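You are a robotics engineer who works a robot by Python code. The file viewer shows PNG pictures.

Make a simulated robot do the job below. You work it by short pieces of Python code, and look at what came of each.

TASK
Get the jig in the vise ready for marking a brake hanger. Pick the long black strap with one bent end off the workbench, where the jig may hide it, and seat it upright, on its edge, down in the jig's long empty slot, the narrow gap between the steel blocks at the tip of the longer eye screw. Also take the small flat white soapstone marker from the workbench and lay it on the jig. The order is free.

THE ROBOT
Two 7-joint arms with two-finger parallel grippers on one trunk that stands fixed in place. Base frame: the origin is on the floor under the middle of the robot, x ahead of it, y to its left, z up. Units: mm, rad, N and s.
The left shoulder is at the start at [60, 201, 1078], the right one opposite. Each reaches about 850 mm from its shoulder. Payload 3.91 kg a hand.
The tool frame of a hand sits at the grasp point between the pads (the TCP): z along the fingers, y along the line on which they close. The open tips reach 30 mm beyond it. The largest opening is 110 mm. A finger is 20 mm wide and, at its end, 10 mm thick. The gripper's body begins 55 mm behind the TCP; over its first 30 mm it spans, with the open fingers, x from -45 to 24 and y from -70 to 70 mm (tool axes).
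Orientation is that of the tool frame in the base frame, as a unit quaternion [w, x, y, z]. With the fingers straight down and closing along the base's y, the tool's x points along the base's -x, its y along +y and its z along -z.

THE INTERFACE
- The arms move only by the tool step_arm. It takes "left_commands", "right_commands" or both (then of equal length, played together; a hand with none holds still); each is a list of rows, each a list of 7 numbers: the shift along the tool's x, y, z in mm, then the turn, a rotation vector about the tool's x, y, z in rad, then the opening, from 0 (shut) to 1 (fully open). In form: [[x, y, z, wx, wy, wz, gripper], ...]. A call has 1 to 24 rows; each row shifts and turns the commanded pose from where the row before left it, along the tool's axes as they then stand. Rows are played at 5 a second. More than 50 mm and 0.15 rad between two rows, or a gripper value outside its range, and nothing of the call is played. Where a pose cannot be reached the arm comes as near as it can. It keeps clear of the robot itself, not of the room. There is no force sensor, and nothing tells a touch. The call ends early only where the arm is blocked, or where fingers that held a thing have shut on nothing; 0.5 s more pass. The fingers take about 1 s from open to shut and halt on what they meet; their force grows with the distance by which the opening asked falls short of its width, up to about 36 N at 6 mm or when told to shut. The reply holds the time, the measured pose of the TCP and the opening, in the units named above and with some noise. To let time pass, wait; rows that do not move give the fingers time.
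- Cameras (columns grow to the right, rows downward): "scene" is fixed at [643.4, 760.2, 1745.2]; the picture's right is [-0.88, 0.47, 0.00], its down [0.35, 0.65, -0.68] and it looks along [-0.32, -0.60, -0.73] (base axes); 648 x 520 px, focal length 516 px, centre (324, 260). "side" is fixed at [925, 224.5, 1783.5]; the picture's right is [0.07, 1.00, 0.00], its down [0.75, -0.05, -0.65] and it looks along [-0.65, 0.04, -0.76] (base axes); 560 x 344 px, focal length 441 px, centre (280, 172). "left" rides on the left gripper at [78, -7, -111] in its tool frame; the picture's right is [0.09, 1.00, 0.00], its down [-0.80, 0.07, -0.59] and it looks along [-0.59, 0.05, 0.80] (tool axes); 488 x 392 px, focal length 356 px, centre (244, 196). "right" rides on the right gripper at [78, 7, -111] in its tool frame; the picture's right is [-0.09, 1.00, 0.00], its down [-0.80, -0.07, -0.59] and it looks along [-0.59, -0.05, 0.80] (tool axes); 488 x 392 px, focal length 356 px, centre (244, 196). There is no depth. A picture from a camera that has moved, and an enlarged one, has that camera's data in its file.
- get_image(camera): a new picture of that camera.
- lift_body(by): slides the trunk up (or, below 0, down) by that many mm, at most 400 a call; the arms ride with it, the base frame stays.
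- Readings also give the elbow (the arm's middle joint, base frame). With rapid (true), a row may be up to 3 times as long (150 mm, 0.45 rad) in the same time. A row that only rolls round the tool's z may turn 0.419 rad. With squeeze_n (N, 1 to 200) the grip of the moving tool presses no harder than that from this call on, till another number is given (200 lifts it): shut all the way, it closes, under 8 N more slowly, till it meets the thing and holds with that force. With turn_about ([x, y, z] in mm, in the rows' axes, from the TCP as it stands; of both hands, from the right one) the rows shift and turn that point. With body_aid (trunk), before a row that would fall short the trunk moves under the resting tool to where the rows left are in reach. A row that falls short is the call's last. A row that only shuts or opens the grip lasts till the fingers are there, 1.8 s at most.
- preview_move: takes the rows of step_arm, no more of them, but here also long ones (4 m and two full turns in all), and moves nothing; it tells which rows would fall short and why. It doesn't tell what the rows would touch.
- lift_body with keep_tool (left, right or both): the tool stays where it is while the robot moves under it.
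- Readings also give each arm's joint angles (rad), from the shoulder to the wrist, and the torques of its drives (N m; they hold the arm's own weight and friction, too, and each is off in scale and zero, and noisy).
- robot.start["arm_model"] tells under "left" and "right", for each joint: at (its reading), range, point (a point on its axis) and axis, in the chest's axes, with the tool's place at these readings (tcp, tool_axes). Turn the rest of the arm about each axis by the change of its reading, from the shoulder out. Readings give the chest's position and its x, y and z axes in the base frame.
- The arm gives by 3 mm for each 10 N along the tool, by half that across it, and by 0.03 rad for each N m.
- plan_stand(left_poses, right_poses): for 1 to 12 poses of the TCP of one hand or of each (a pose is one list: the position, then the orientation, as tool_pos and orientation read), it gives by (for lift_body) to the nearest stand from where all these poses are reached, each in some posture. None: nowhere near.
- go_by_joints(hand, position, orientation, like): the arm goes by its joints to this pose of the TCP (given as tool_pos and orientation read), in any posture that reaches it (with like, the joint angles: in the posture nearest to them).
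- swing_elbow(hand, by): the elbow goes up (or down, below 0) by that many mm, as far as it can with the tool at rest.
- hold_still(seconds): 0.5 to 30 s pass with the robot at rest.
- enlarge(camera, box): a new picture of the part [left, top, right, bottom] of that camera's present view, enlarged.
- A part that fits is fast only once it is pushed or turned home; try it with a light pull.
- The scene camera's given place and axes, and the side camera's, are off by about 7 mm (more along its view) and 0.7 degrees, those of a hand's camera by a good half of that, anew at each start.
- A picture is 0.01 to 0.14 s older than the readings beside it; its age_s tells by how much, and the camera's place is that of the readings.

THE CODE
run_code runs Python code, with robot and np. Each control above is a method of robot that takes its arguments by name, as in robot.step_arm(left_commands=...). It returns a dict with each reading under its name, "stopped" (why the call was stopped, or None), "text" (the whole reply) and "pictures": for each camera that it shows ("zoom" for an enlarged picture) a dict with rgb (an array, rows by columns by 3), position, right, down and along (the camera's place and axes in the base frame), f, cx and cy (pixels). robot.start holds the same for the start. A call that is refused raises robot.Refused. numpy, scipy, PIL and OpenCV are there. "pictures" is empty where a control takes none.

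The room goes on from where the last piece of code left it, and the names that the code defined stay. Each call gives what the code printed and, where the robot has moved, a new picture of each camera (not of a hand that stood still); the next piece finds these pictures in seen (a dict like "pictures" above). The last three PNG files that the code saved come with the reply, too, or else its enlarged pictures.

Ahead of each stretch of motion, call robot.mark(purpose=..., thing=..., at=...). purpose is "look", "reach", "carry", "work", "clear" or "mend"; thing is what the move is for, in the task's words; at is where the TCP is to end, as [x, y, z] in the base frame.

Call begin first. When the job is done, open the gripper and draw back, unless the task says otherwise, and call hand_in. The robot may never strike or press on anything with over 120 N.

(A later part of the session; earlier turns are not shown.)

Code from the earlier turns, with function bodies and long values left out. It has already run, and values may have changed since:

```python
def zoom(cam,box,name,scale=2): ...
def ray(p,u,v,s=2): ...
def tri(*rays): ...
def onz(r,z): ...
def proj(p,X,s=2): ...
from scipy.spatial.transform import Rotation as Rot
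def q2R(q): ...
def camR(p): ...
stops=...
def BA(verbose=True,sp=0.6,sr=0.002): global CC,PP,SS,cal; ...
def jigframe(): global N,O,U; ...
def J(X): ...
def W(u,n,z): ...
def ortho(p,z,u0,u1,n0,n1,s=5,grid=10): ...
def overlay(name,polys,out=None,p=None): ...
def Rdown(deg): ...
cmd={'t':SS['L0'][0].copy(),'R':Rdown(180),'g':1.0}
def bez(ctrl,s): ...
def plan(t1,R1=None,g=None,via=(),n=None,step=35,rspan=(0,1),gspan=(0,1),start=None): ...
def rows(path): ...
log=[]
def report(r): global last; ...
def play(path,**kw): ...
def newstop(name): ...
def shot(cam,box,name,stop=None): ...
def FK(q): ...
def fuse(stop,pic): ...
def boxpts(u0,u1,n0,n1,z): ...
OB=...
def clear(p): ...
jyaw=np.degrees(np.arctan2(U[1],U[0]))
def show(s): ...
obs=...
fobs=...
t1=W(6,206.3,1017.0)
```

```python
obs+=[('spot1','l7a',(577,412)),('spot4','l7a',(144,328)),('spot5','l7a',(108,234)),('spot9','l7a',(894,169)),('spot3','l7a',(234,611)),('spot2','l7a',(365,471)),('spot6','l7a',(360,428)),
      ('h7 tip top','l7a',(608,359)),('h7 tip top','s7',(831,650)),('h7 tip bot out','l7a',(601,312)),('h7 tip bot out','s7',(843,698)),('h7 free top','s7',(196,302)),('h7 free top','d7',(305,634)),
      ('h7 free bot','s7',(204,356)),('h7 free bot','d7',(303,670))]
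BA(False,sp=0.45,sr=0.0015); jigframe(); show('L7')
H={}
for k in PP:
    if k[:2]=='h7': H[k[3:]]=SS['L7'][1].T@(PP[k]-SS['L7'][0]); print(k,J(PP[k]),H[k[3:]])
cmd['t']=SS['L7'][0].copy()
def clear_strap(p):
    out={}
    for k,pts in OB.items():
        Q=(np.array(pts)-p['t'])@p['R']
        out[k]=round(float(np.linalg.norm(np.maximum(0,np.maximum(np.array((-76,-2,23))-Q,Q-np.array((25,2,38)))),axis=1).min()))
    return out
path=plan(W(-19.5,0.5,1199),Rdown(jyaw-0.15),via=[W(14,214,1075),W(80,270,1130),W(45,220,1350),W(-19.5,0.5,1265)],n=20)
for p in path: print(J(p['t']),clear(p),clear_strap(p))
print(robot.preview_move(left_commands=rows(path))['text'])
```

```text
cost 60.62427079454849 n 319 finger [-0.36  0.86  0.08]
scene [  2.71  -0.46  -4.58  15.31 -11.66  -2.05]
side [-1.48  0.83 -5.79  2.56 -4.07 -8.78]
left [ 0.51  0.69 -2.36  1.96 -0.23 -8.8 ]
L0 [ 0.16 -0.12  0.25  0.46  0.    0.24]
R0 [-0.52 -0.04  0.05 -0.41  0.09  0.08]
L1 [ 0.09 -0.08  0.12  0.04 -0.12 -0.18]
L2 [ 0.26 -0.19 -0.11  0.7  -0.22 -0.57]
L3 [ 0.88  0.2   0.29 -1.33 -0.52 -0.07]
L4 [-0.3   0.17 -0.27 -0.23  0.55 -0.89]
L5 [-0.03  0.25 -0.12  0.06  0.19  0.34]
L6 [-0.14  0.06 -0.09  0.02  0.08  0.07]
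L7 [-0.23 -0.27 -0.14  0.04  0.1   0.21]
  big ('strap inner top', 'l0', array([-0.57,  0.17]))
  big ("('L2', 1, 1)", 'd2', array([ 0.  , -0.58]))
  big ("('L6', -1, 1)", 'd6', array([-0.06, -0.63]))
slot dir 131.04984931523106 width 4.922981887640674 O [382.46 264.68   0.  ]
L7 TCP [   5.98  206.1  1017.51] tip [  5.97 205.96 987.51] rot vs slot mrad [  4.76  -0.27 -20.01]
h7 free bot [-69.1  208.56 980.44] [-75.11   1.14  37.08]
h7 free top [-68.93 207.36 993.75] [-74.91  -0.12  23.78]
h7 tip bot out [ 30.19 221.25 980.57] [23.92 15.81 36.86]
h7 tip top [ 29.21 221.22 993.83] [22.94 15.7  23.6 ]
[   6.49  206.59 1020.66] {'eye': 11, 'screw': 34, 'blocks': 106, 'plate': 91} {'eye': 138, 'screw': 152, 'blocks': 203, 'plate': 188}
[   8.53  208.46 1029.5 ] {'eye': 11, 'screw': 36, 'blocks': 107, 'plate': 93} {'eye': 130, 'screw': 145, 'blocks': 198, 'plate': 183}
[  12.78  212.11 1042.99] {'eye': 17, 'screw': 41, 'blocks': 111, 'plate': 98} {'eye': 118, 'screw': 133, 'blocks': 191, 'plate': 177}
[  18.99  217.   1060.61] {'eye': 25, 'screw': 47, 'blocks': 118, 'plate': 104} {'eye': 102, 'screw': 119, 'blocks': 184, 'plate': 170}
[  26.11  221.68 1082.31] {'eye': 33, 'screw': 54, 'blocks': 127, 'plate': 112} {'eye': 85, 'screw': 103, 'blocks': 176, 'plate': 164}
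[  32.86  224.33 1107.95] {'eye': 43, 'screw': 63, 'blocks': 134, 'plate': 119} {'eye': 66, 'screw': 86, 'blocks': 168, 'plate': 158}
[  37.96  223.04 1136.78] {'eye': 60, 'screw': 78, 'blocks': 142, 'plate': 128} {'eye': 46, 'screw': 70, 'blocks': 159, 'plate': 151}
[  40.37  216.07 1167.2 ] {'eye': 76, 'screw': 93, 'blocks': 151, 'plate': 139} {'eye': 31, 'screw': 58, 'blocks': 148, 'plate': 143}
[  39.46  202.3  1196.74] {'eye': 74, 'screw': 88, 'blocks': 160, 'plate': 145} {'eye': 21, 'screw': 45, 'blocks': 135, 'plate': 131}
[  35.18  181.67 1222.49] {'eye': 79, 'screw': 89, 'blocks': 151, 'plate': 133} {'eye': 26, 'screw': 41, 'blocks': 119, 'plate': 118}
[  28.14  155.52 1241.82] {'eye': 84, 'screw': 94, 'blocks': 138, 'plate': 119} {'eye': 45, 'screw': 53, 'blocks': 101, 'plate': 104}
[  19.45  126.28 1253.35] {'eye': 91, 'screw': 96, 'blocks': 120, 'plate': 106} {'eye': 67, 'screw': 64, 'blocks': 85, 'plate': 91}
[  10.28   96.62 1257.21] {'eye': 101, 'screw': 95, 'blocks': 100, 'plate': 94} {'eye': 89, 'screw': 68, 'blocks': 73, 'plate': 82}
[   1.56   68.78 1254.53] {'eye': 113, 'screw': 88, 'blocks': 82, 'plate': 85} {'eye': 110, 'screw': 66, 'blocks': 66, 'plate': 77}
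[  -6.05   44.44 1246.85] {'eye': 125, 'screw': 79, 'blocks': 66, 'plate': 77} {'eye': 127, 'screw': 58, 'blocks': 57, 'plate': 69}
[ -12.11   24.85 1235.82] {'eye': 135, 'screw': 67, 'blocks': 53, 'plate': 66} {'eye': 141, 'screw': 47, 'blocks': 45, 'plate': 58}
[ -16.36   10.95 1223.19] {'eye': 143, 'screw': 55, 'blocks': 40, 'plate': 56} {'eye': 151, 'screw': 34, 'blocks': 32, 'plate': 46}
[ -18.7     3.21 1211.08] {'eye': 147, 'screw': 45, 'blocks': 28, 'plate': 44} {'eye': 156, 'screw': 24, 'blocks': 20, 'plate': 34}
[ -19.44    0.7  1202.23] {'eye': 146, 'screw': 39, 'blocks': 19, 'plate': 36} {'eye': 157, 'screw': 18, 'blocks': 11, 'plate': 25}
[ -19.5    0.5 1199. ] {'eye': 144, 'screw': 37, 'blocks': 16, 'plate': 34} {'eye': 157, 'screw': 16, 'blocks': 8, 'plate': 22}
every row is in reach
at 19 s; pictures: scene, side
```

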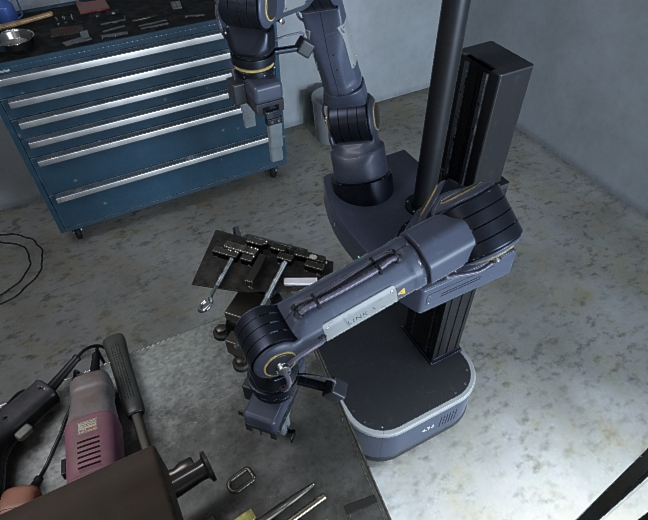

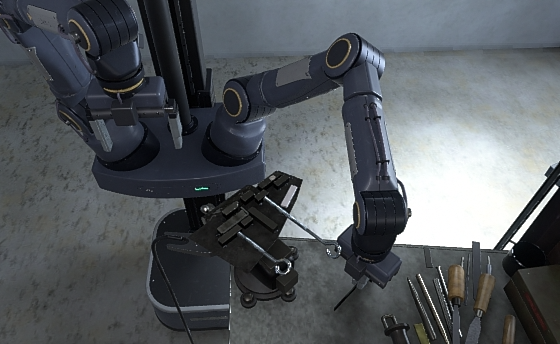

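```python
path=plan(W(-20,1.0,1200),Rdown(jyaw-0.15),via=[W(26,222,1070),W(75,270,1135),W(45,220,1355),W(-20,1.0,1265)],n=20)
print([min(min(clear(p).values()),min(clear_strap(p).values())) for p in path])
robot.mark(purpose='carry',thing='long black strap',at=W(-20,0,1184).tolist())
r=play(path)
newstop('L8')
shot('left',[150,50,350,210],'l8a','L8'); shot('scene',[240,215,348,302],'s8'); shot('side',[212,160,305,217],'d8')
fuse('L8','l8a'); print(J(stops['L8'][0]))
print({k:proj(cal('l8a'),PP[k]).round() .tolist() for k in PP if k[0] in 'LFp'})
```

```text
[12, 14, 21, 29, 38, 47, 50, 34, 23, 28, 46, 66, 70, 67, 58, 47, 33, 21, 12, 9]
stopped None t 23.6 pos [ 395.9  252.8 1199.4] err [-0.45  2.54 -0.6 ] rot err mrad [2.65 0.99 3.21] w 1.4
  elbow [89.7, 330.8, 1384.9] chest [1.1, 0.8, 1076.5] q [0.419, 0.108, 0.682, 1.518, -0.407, 1.632, -0.602] tau [-2.3, -8.5, 2.22, -5.21, 0.11, -0.09, 0.08]
l8a (392, 488, 3) 869.9 229.4 357.0
s8 (520, 648, 3) 3081.8 503.3 269.0
d8 (344, 560, 3) 2654.5 409.5 72.6
L8 [ 395.9  252.8 1199.4] [ 396.59  251.77 1200.8 ] [-0.45  0.24 -1.59]
[ -18.4     2.26 1200.1 ]
{'F1': [555.0, 513.0], 'F2': [450.0, 507.0], 'F3': [476.0, 228.0], 'F4': [595.0, 237.0], 'F4b': [588.0, 190.0], 'L1': [387.0, 689.0], 'L2': [276.0, 683.0], 'L3': [289.0, 263.0], 'L4': [421.0, 273.0], 'pa': [333.0, 395.0], 'pb': [393.0, 392.0], 'pc': [393.0, 499.0], 'pd': [315.0, 486.0], 'plate c1': [247.0, 96.0], 'plate c2': [771.0, -39.0]}
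at 24 s; pictures: scene, left, side, l8a.png, s8.png, d8.png
```

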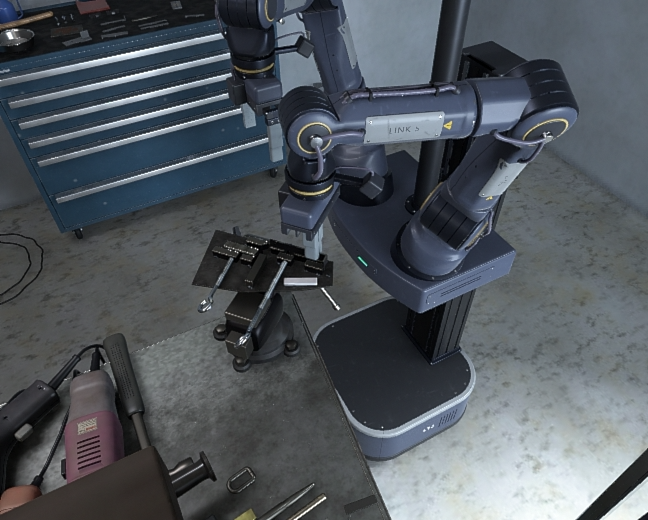

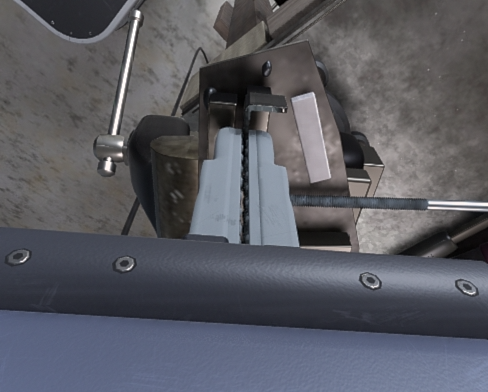

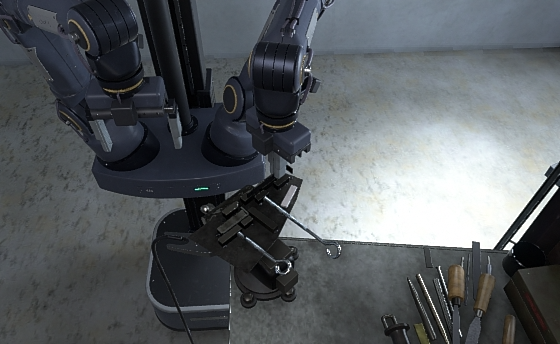

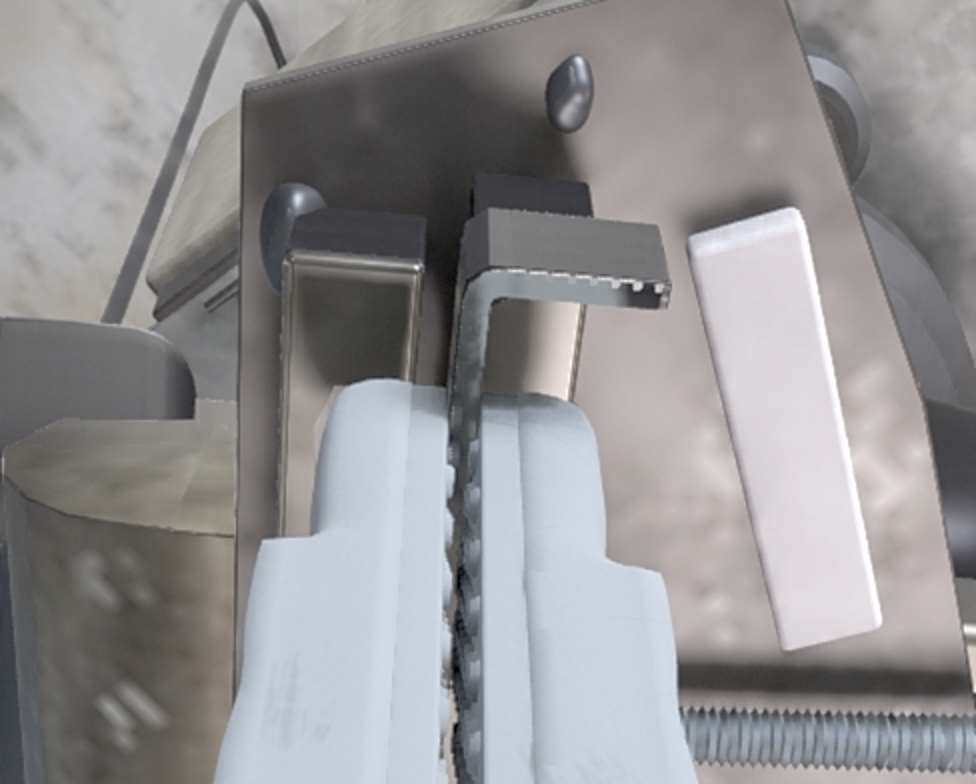

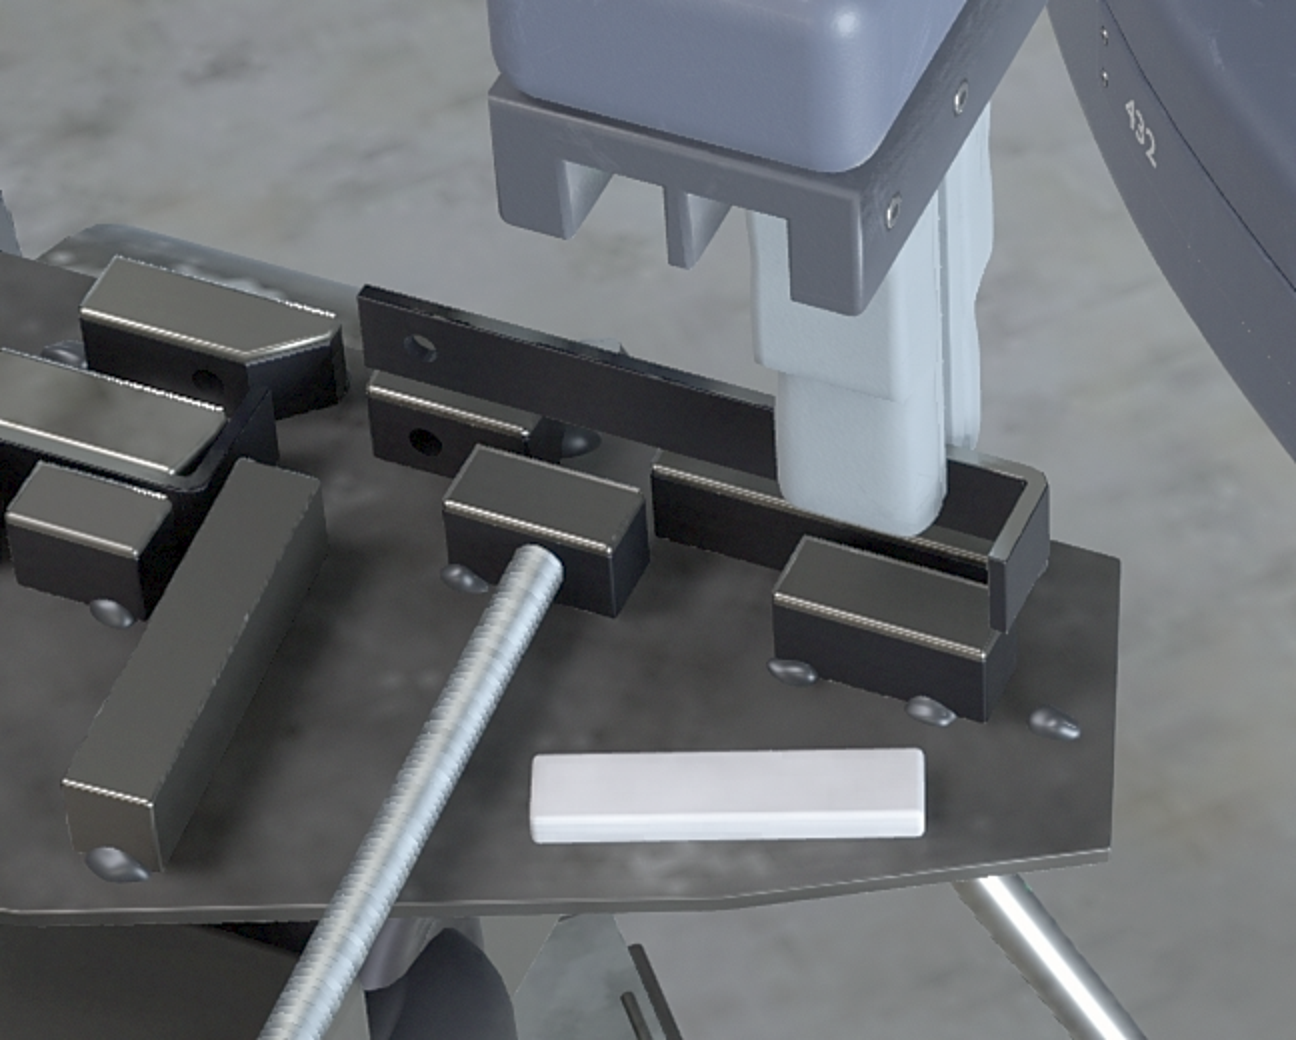

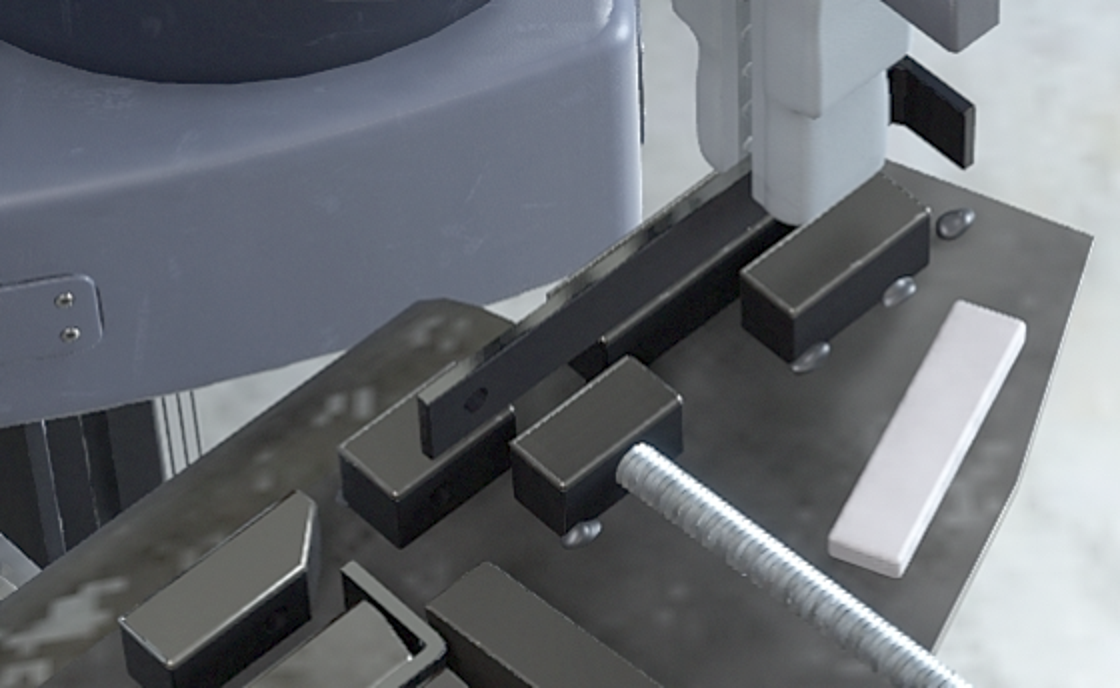

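```python
obs+=[('L3','l8a',(285,258)),('L4','l8a',(423,267)),('F4b','l8a',(588,183)),('plate c1','l8a',(244,89)),
 ('h8 free top+','s8',(358,298)),('h8 free top+','d8',(429,403)),('h8 free top-','s8',(365,285)),('h8 free top-','d8',(418,395)),('h8 free bot+','s8',(365,367)),('h8 free bot+','d8',(432,460)),
 ('h8 tip top in','s8',(989,556)),('h8 tip top in','d8',(965,112)),('h8 tip top in','l8a',(668,309)),
 ('h8 tip top out','s8',(1005,560)),('h8 tip top out','d8',(974,105)),('h8 tip top out','l8a',(671,285)),
 ('h8 tip bot in','s8',(990,627)),('h8 tip bot in','d8',(964,169)),
 ('h8 tip bot out','s8',(1005,632)),('h8 tip bot out','d8',(973,162)),('h8 tip bot out','l8a',(658,224)),
 ('m1','s8',(923,749)),('m1','d8',(958,299)),('m1','l8a',(688,252)),
 ('m2','s8',(533,757)),('m2','d8',(829,541)),('m2','l8a',(784,651)),
 ('m3','s8',(531,817)),('m3','d8',(903,560)),('m3','l8a',(882,626))]
BA(False,sp=0.45,sr=0.0015); jigframe(); show('L8')
for k in PP:
    if k[:2]=='h8': H[k[3:]]=SS['L8'][1].T@(PP[k]-SS['L8'][0]); print(k,J(PP[k]),H[k[3:]])
    if k[0]=='m': print(k,J(PP[k]))
```

```text
cost 73.43601911996802 n 349 finger [-0.36  0.86  0.07]
scene [  3.95  -0.67  -4.31  15.01 -13.01  -1.63]
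side [-1.69  1.74 -5.77  3.66 -3.74 -8.54]
left [ 0.5   0.73 -2.39  2.08 -0.22 -8.34]
L0 [ 0.11  0.03  0.24  0.77 -0.09  0.3 ]
R0 [-0.57  0.   -0.01 -0.41  0.1   0.16]
L1 [ 0.08 -0.08  0.1   0.05 -0.11 -0.21]
L2 [ 0.21 -0.16 -0.1   0.67 -0.2  -0.59]
L3 [ 0.83  0.24  0.18 -1.2  -0.51  0.01]
L4 [-0.35  0.21 -0.36 -0.26  0.61 -0.85]
L5 [-0.08  0.25 -0.14  0.09  0.19  0.3 ]
L6 [-0.2   0.06 -0.1   0.04  0.08  0.04]
L7 [-0.28 -0.27 -0.16  0.07  0.1   0.16]
L8 [ 0.39 -0.29  0.34 -0.82 -0.01  0.12]
  big ('L1', 'dj2', array([-0.33, -0.41]))
  big ('strap inner top', 'l0', array([-0.58,  0.18]))
  big ("('L2', 1, 1)", 'd2', array([ 0.  , -0.55]))
  big ("('L6', -1, 1)", 'd6', array([-0.05, -0.62]))
slot dir 131.00127392673528 width 4.901347472527959 O [382.4  264.77   0.  ]
L8 TCP [ -18.98    2.36 1200.44] tip [ -18.95    2.32 1170.44] rot vs slot mrad [1.6  1.1  5.15]
h8 free bot+ [ -93.91    3.07 1163.66] [-74.96   1.09  36.7 ]
h8 free top+ [ -93.63    3.18 1176.94] [-74.67   1.18  23.42]
h8 free top- [ -93.75    0.84 1177.04] [-74.8   -1.16  23.32]
h8 tip bot in [   2.82   18.25 1164.14] [21.83 15.85 36.3 ]
h8 tip bot out [   5.05   18.15 1163.85] [24.06 15.74 36.59]
h8 tip top in [   2.88   18.14 1177.32] [21.9  15.72 23.12]
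h8 tip top out [   4.97   18.04 1177.25] [23.99 15.61 23.19]
m1 [  -4.45   24.57 1144.16]
m2 [ -51.87   44.03 1143.93]
m3 [ -47.02   54.55 1144.8 ]
at 24 s; pictures: none, as the robot has not moved
```

```python
cmd['t']=SS['L8'][0].copy()
R1=cmd['R']@Rot.from_rotvec([0,0,-0.004]).as_matrix()
r=play(plan(W(-19.9,0.1,1192.8),R1,n=4))
newstop('L9')
shot('left',[150,50,350,210],'l9a','L9'); shot('scene',[240,215,348,302],'s9'); shot('side',[212,160,305,217],'d9')
fuse('L9','l9a'); print(J(stops['L9'][0]))
```

```text
stopped None t 24.6 pos [ 396.   250.2 1193.3] err [0.47 0.38 0.5 ] rot err mrad [ 2.65  0.99 -1.73] w 1.4
  elbow [95.2, 331.6, 1388.8] chest [1.1, 0.8, 1076.5] q [0.417, 0.11, 0.679, 1.541, -0.407, 1.609, -0.585] tau [-2.74, -8.11, 2.36, -5.09, 0.01, -0.02, 0.06]
l9a (392, 488, 3) 869.9 229.4 357.0
s9 (520, 648, 3) 3081.8 503.3 269.0
d9 (344, 560, 3) 2654.5 409.5 72.6
L9 [ 396.   250.2 1193.3] [ 395.79  249.76 1193.41] [ 0.02  2.4  -2.04]
[ -20.01    0.48 1193.36]
at 25 s; pictures: scene, left, side, l9a.png, s9.png, d9.png
```

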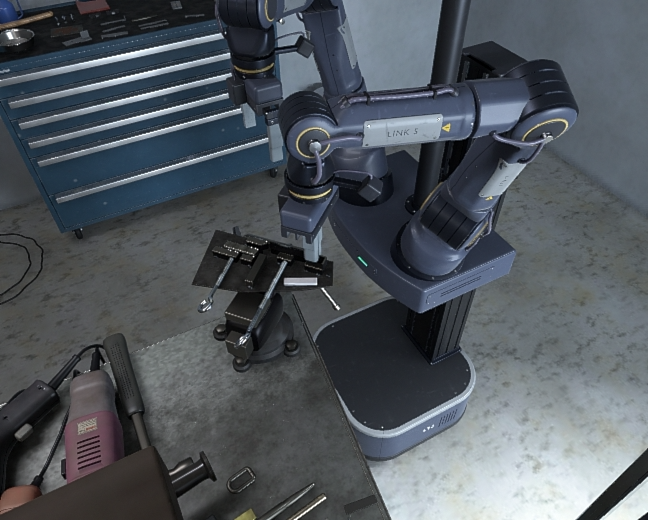

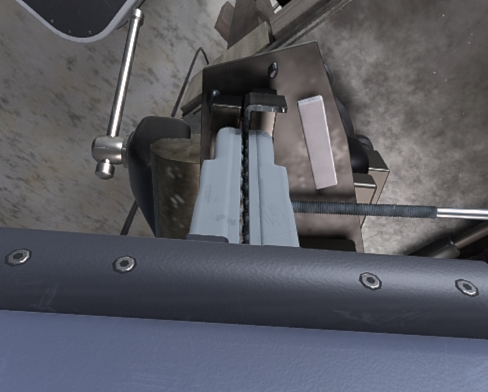

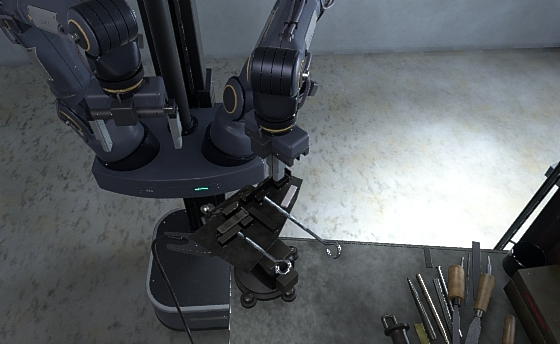

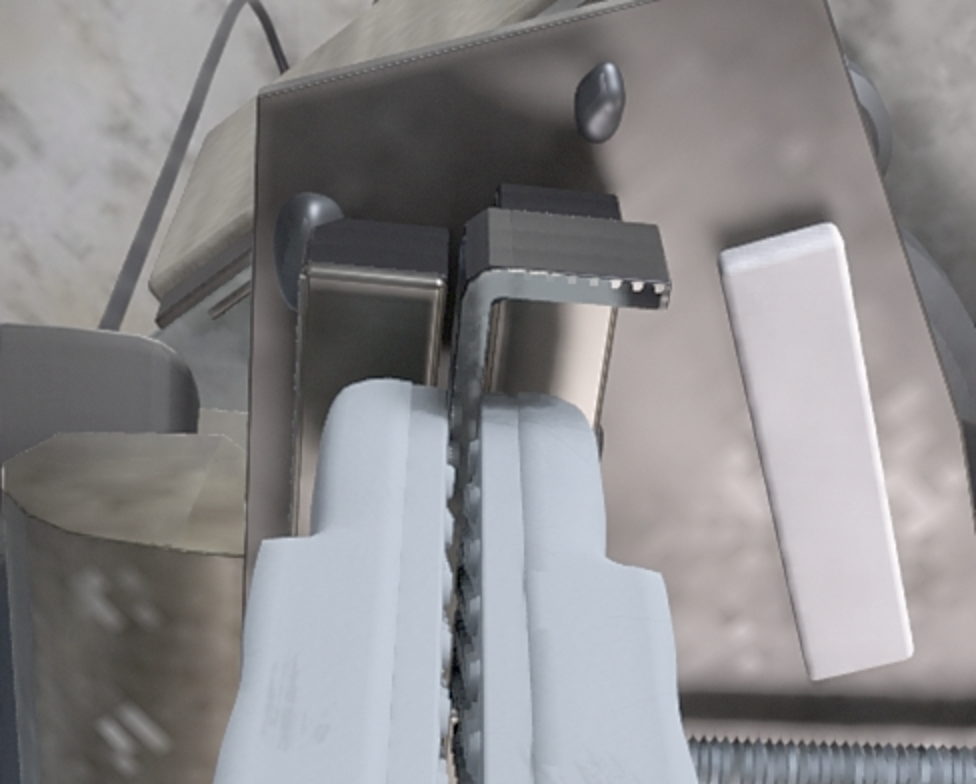

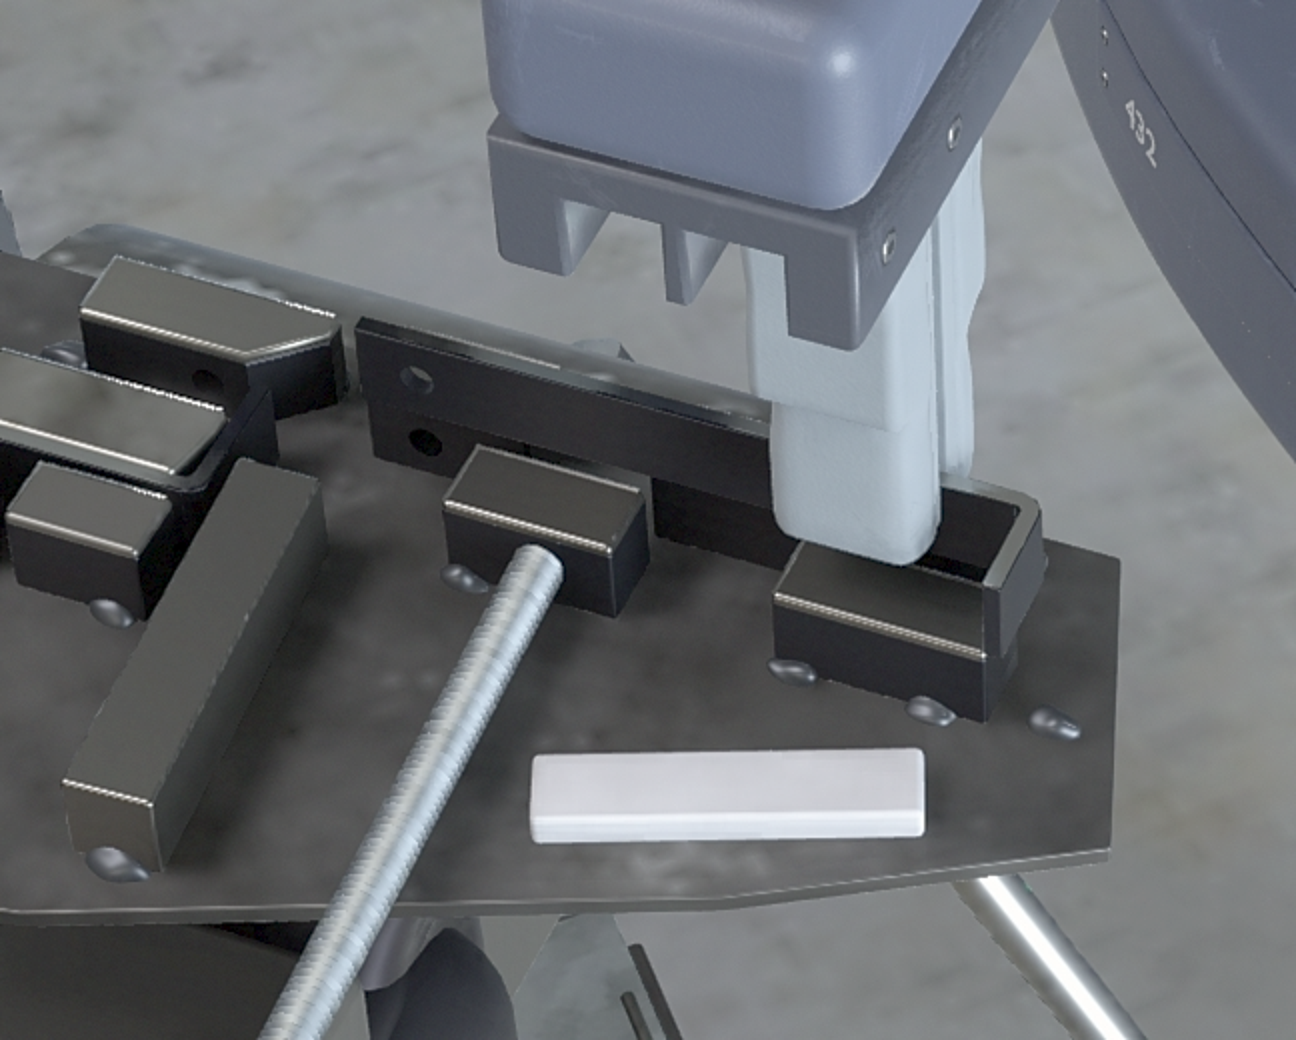

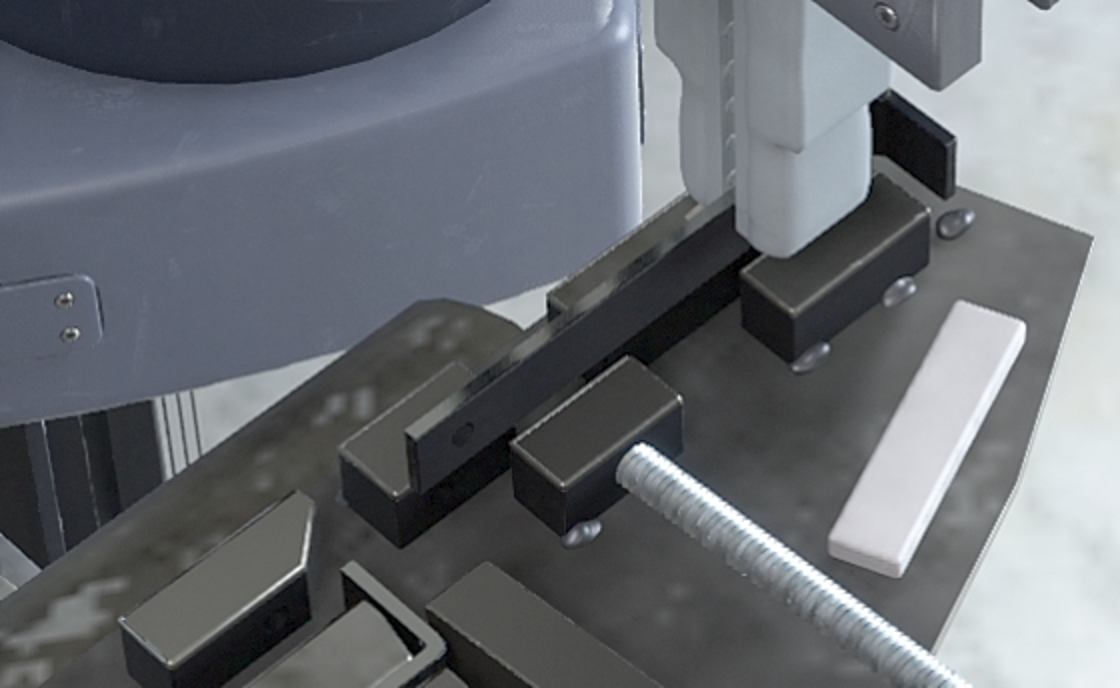

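```python
obs+=[('L3','l9a',(301,271)),('L4','l9a',(446,281)),('F4b','l9a',(616,195)),('plate c1','l9a',(258,96)),
 ('h9 free top+','s9',(355,330)),('h9 free top+','d9',(416,439)),('h9 free top-','s9',(362,317)),('h9 free top-','d9',(405,431)),('h9 free bot+','s9',(362,398)),('h9 free bot+','d9',(419,495)),
 ('h9 tip top in','s9',(983,585)),('h9 tip top in','d9',(948,144)),('h9 tip top in','l9a',(668,309)),
 ('h9 tip top out','s9',(999,589)),('h9 tip top out','d9',(957,137)),('h9 tip top out','l9a',(671,285)),
 ('m1','l9a',(720,268)),('m2','l9a',(813,681)),('m3','l9a',(914,656))]
BA(False,sp=0.45,sr=0.0015); jigframe(); show('L9')
for k in PP:
    if k[:2]=='h9': print(k,J(PP[k]),SS['L9'][1].T@(PP[k]-SS['L9'][0]))
```

```text
cost 78.8228015815787 n 372 finger [-0.37  0.86  0.07]
scene [  4.3   -0.7   -4.26  14.96 -13.36  -1.42]
side [-1.39  1.87 -5.78  3.83 -4.02 -8.43]
left [ 0.53  0.73 -2.37  2.03 -0.41 -8.22]
L0 [ 0.07  0.11  0.23  0.8  -0.08  0.23]
R0 [-0.63  0.04 -0.01 -0.39  0.12  0.19]
L1 [ 0.06 -0.08  0.1   0.07 -0.09 -0.25]
L2 [ 0.2  -0.15 -0.09  0.66 -0.2  -0.63]
L3 [ 0.78  0.3   0.18 -1.25 -0.51 -0.03]
L4 [-0.39  0.26 -0.37 -0.26  0.61 -0.85]
L5 [-0.1   0.27 -0.13  0.1   0.2   0.27]
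L6 [-0.22  0.07 -0.1   0.05  0.09  0.03]
L7 [-0.3  -0.25 -0.15  0.08  0.1   0.13]
L8 [ 0.32 -0.19  0.46 -0.85 -0.01 -0.14]
L9 [ 0.27 -0.39 -0.11 -0.02 -0.09  0.65]
  big ('L1', 'dj2', array([-0.34, -0.44]))
  big ('strap inner top', 'l0', array([-0.58,  0.18]))
  big ("('L2', 1, 1)", 'd2', array([ 0.01, -0.54]))
  big ("('L6', -1, 1)", 'd6', array([-0.05, -0.62]))
slot dir 130.9761083540197 width 4.884651258411509 O [382.38 264.85   0.  ]
L9 TCP [ -20.56    0.4  1193.24] tip [ -20.5     0.32 1163.24] rot vs slot mrad [ 2.64  2.1  -3.48]
h9 free bot+ [ -95.81    1.65 1155.65] [-75.34   0.99  37.43]
h9 free top+ [ -95.52    1.78 1168.94] [-75.01   1.09  24.15]
h9 free top- [ -95.65   -0.57 1169.03] [-75.14  -1.27  24.06]
h9 tip top in [   1.25   16.15 1169.46] [21.68 15.91 23.79]
h9 tip top out [   3.35   16.04 1169.39] [23.79 15.81 23.87]
at 25 s; pictures: none, as the robot has not moved
```

```python
cmd['t']=W(-20.55,0.4,1192.9)
R1=cmd['R']
path=[dict(cmd,t=W(*x)) for x in [(-20.2,0.1,1192.0),(-20.0,0.0,1190.3),(-20.0,0,1188.3),(-20.0,0,1186.3),(-20.0,0,1184.7),(-20.0,0,1183.9)]]
r=play(path)
newstop('L10')
shot('left',[150,50,350,210],'l10a','L10'); shot('scene',[240,215,348,302],'s10'); shot('side',[212,160,305,217],'d10')
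fuse('L10','l10a'); print(J(stops['L10'][0]))
```

```text
stopped None t 26.0 pos [ 395.1  247.5 1190.5] err [-0.39 -2.25  6.6 ] rot err mrad [-0.83 -1.82  0.92] w 1.4
  elbow [90.4, 330.9, 1388.2] chest [0.6, -0.4, 1077.7] q [0.419, 0.105, 0.677, 1.557, -0.405, 1.592, -0.583] tau [-1.4, -3.12, 1.02, 0.37, 0.58, 0.1, 0.12]
l10a (392, 488, 3) 869.9 229.4 357.0
s10 (520, 648, 3) 3081.8 503.3 269.0
d10 (344, 560, 3) 2654.5 409.5 72.6
L10 [ 395.1  247.5 1190.5] [ 395.05  248.66 1192.05] [-0.76  0.07 -5.42]
[ -20.98   -1.41 1191.27]
at 26 s; pictures: scene, side, l10a.png, s10.png, d10.png
```

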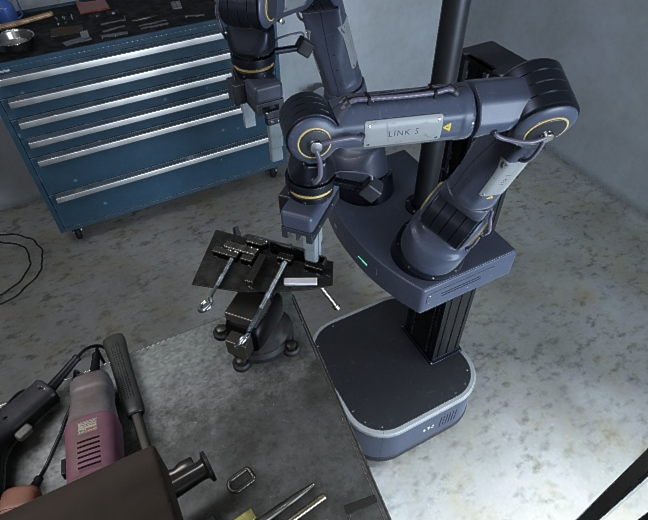

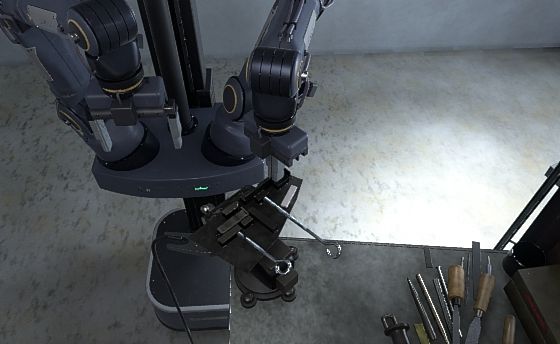

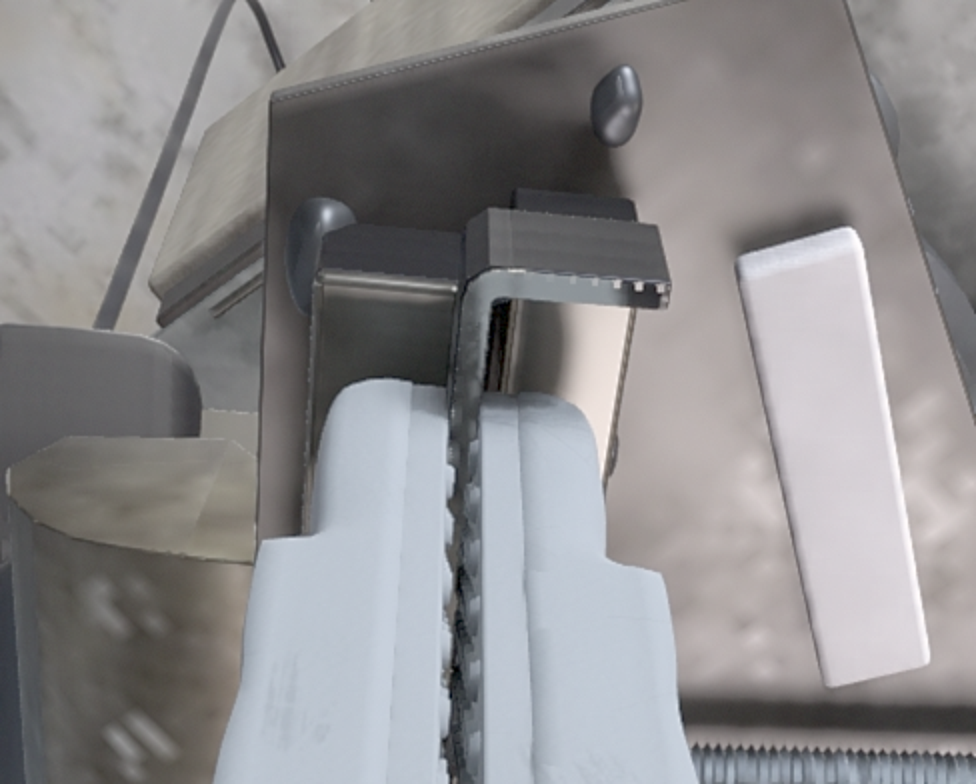

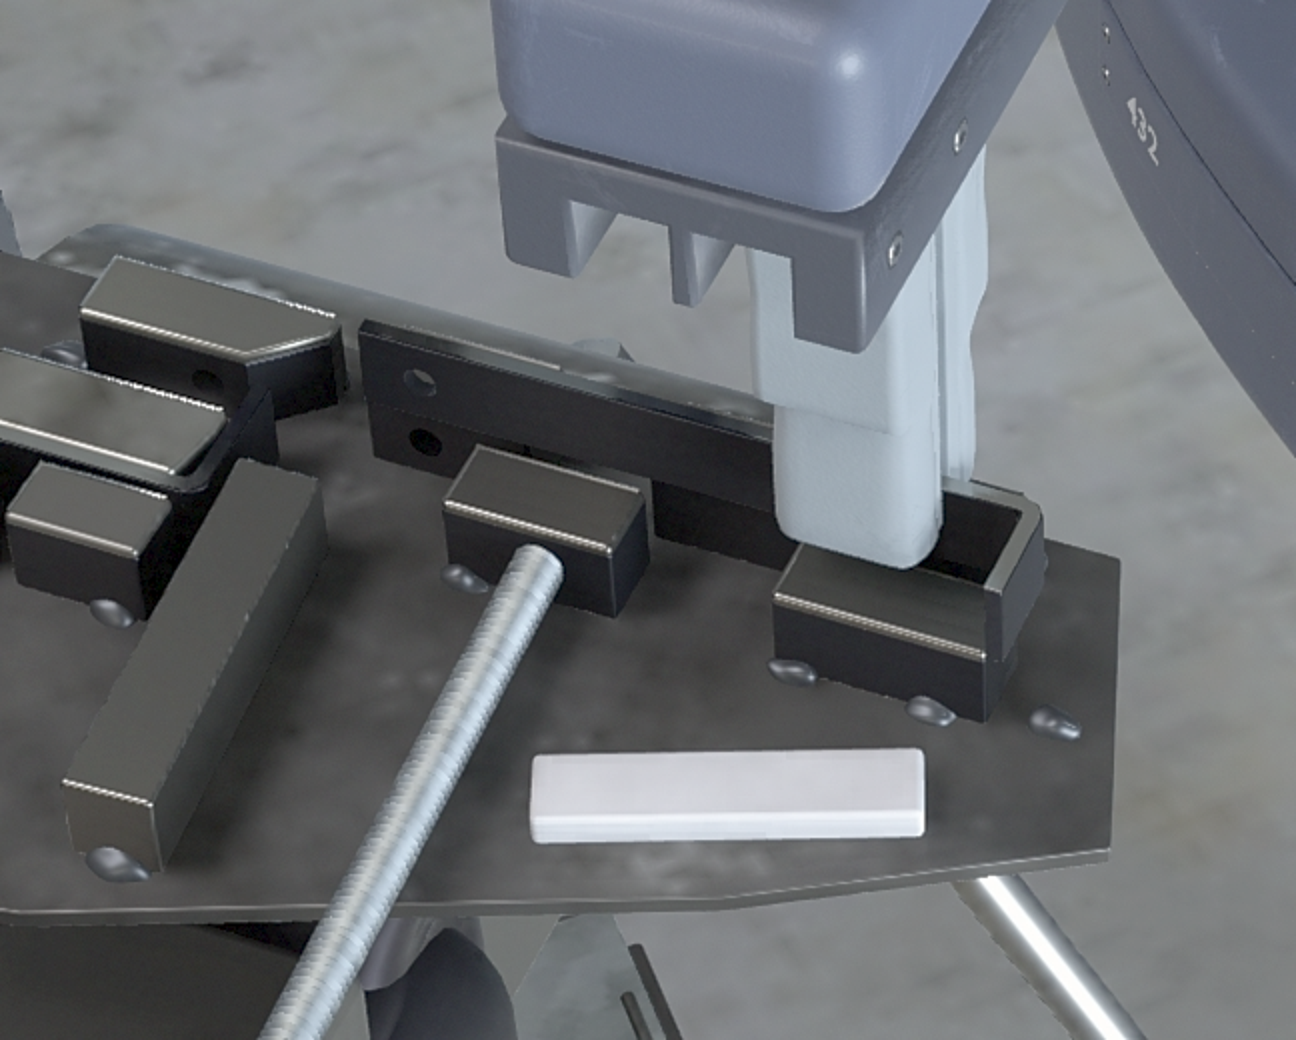

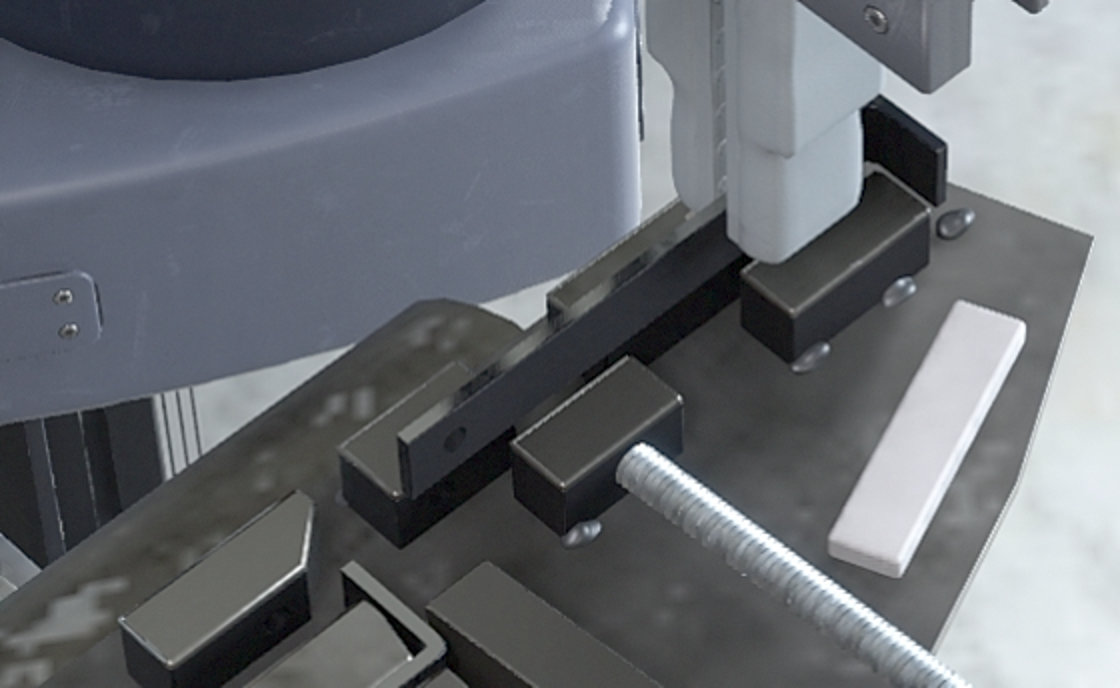

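```python
obs+=[('L3','l10a',(315,276)),('L4','l10a',(462,286)),('F4b','l10a',(634,199)),('plate c1','l10a',(271,100)),
 ('hA free top+','s10',(359,333)),('hA free top+','d10',(409,443)),('hA free top-','s10',(366,320)),('hA free top-','d10',(397,435)),('hA free bot+','s10',(366,401)),('hA free bot+','d10',(411,499)),
 ('hA tip top in','s10',(985,589)),('hA tip top in','d10',(938,150)),('hA tip top in','l10a',(668,309)),
 ('hA tip top out','s10',(1001,593)),('hA tip top out','d10',(947,143)),('hA tip top out','l10a',(671,285)),
 ('m1','l10a',(736,273)),('m2','l10a',(829,689)),('m3','l10a',(931,665))]
BA(False,sp=0.45,sr=0.0015); jigframe(); show('L8');show('L9'); show('L10')
for k in PP:
    if k[:2]=='hA': print(k,J(PP[k]),SS['L10'][1].T@(PP[k]-SS['L10'][0]))
for c,r_ in log: 
    print(r_['time'],J(c['t']),J(np.array(r_['left_tool_pos'])),J(FK(r_['left_joint angles'])+[0,0,1077]),r_['chest position'],np.array(r_['chest axes'][2])*1000,r_['right_tool_pos'])
shot('left',[205,70,287,136],'l10b','L10')
```

```text
cost 83.45173630459722 n 395 finger [-0.36  0.86  0.07]
scene [  4.32  -0.85  -4.33  14.83 -13.37  -1.41]
side [-1.33  1.99 -5.86  3.99 -4.11 -8.41]
left [ 0.53  0.73 -2.38  2.04 -0.41 -8.28]
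L0 [ 0.05  0.1   0.26  0.79 -0.09  0.28]
R0 [-0.65  0.01  0.   -0.36  0.12  0.2 ]
L1 [ 0.06 -0.08  0.1   0.08 -0.09 -0.25]
L2 [ 0.19 -0.16 -0.08  0.66 -0.2  -0.62]
L3 [ 0.77  0.28  0.21 -1.24 -0.56  0.01]
L4 [-0.4   0.25 -0.33 -0.25  0.61 -0.84]
L5 [-0.1   0.25 -0.12  0.1   0.19  0.28]
L6 [-0.22  0.06 -0.09  0.05  0.09  0.03]
L7 [-0.3  -0.27 -0.15  0.09  0.1   0.14]
L8 [ 0.28 -0.21  0.55 -0.88 -0.09 -0.12]
L9 [ 0.24 -0.41 -0.03 -0.08 -0.18  0.66]
L10 [ 0.11  0.15 -0.28  0.06  0.25 -0.16]
  big ('L1', 'dj2', array([-0.34, -0.45]))
  big ('strap inner top', 'l0', array([-0.58,  0.18]))
  big ("('L2', 1, 1)", 'd2', array([ 0.01, -0.53]))
  big ("('L6', -1, 1)", 'd6', array([-0.05, -0.62]))
slot dir 130.96727375569003 width 4.874844615314771 O [382.37 264.84   0.  ]
L8 TCP [ -18.92    2.32 1200.65] tip [ -18.89    2.28 1170.65] rot vs slot mrad [1.55 1.02 4.91]
L9 TCP [ -20.55    0.38 1193.32] tip [ -20.49    0.3  1163.32] rot vs slot mrad [ 2.59  2.01 -3.47]
L10 TCP [ -20.94   -1.22 1191.  ] tip [ -20.99   -1.18 1161.  ] rot vs slot mrad [-1.15 -1.53 -3.33]
hA free bot+ [ -96.17    0.08 1153.51] [-75.17   0.89  37.6 ]
hA free top+ [ -95.8     0.37 1166.98] [-74.83   1.21  24.13]
hA free top- [ -96.01   -2.14 1166.95] [-75.02  -1.3   24.16]
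hA tip top in [   0.8    14.59 1167.12] [21.7  15.88 23.86]
hA tip top out [   2.91   14.48 1167.04] [23.81 15.78 23.93]
3.5 [  58.27  240.17 1050.  ] [  59.46  241.84 1051.9 ] [  59.16  238.18 1053.02] [2.3, 2.2, 1077.9] [   1.8    1.2 1000. ] [377.2, 19.5, 1266.4]
5.5 [  70.52  183.13 1010.5 ] [  70.46  181.59 1009.4 ] [  70.73  178.54 1011.21] [2.0, 2.1, 1078.0] [   1.6    1.1 1000. ] [377.1, 19.5, 1266.4]
7.2 [  70.52  183.13 1010.5 ] [  70.31  181.46 1009.4 ] [  70.19  178.36 1011.34] [1.8, 2.0, 1077.9] [   1.4    1.  1000. ] [376.9, 19.6, 1266.4]
11.2 [ -26.96   41.23 1198.  ] [ -27.02   37.62 1195.9 ] [ -26.76   35.83 1197.57] [1.9, 1.7, 1077.7] [   1.5    0.8 1000. ] [377.1, 19.2, 1266.4]
12.7 [ -25.89   40.41 1170.6 ] [ -25.04   39.61 1170.8 ] [ -24.68   36.83 1171.99] [1.9, 1.7, 1077.7] [   1.5    0.8 1000. ] [377.1, 19.2, 1266.4]
13.5 [ -25.16   40.23 1170.81] [ -24.64   38.23 1171.3 ] [ -24.18   35.58 1171.48] [1.9, 1.7, 1077.7] [   1.5    0.8 1000. ] [377.2, 19.2, 1266.4]
17.0 [  16.2   206.91 1040.  ] [  15.81  205.79 1041.7 ] [  16.97  202.6  1043.93] [2.3, 2.1, 1077.6] [   1.9    1.1 1000. ] [377.2, 19.5, 1266.4]
18.5 [   6.13  206.11 1017.3 ] [   6.44  205.6  1015.8 ] [   6.94  202.96 1015.9 ] [2.3, 2.1, 1077.6] [   1.9    1.1 1000. ] [377.2, 19.6, 1266.4]
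19.2 [   6.12  206.21 1017.  ] [   6.02  205.63 1017.6 ] [   6.71  202.06 1019.2 ] [2.3, 2.1, 1077.6] [   1.9    1.1 1000. ] [377.2, 19.6, 1266.4]
23.6 [ -20.17    0.99 1200.  ] [ -17.96    2.32 1199.4 ] [ -17.78   -1.22 1201.98] [1.1, 0.8, 1076.5] [   1.4    0.7 1000. ] [377.2, 19.2, 1266.4]
24.6 [ -19.97    0.09 1192.8 ] [ -19.99    0.69 1193.3 ] [ -19.96   -2.81 1194.64] [1.1, 0.8, 1076.5] [   1.4    0.7 1000. ] [377.2, 19.2, 1266.4]
26.0 [ -20.      0.01 1183.9 ] [ -21.44   -1.76 1190.5 ] [ -20.25   -3.85 1191.11] [0.6, -0.4, 1077.7] [   0.8    0.5 1000. ] [376.4, 18.5, 1265.7]
l10b (392, 488, 3) 2117.5 232.1 748.4
at 26 s; pictures: l10b.png
```

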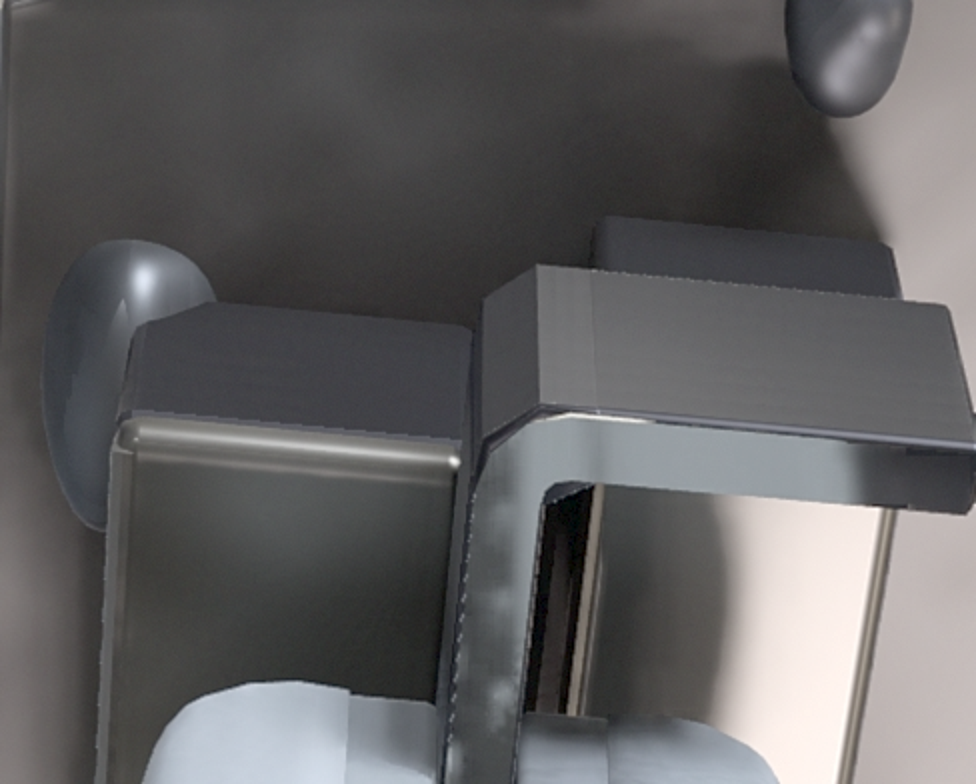

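```python
robot.mark(purpose='mend',thing='long black strap',at=W(-19.7,0.1,1192).tolist())
cmd['t']=W(-20.9,-1.3,1183.7)
path=[dict(cmd,t=W(*x)) for x in [(-20.9,-1.3,1187),(-20.7,-1.1,1190.5),(-20.1,-0.3,1192),(-19.7,0.2,1192.2)]]
r=play(path)
newstop('L11')
shot('left',[150,50,350,210],'l11a','L11'); shot('scene',[240,215,348,302],'s11'); shot('side',[212,160,305,217],'d11')
fuse('L11','l11a'); print(J(stops['L11'][0]))
```

```text
stopped None t 27.2 pos [ 395.4  249.6 1193.8] err [-0.04 -0.5   1.6 ] rot err mrad [ 2.65  0.99 -1.73] w 1.4
  elbow [91.7, 329.4, 1387.8] chest [1.5, 1.8, 1078.1] q [0.415, 0.108, 0.675, 1.543, -0.405, 1.609, -0.588] tau [-2.26, -8.7, 2.26, -5.11, 0.03, -0.05, 0.03]
l11a (392, 488, 3) 869.9 229.4 357.0
s11 (520, 648, 3) 3081.8 503.3 269.0
d11 (344, 560, 3) 2654.5 409.5 72.6
L11 [ 395.4  249.6 1193.8] [ 395.76  250.08 1194.39] [-0.95  0.57 -0.71]
[ -19.98    0.14 1194.09]
at 27 s; pictures: scene, side, l11a.png, s11.png, d11.png
```

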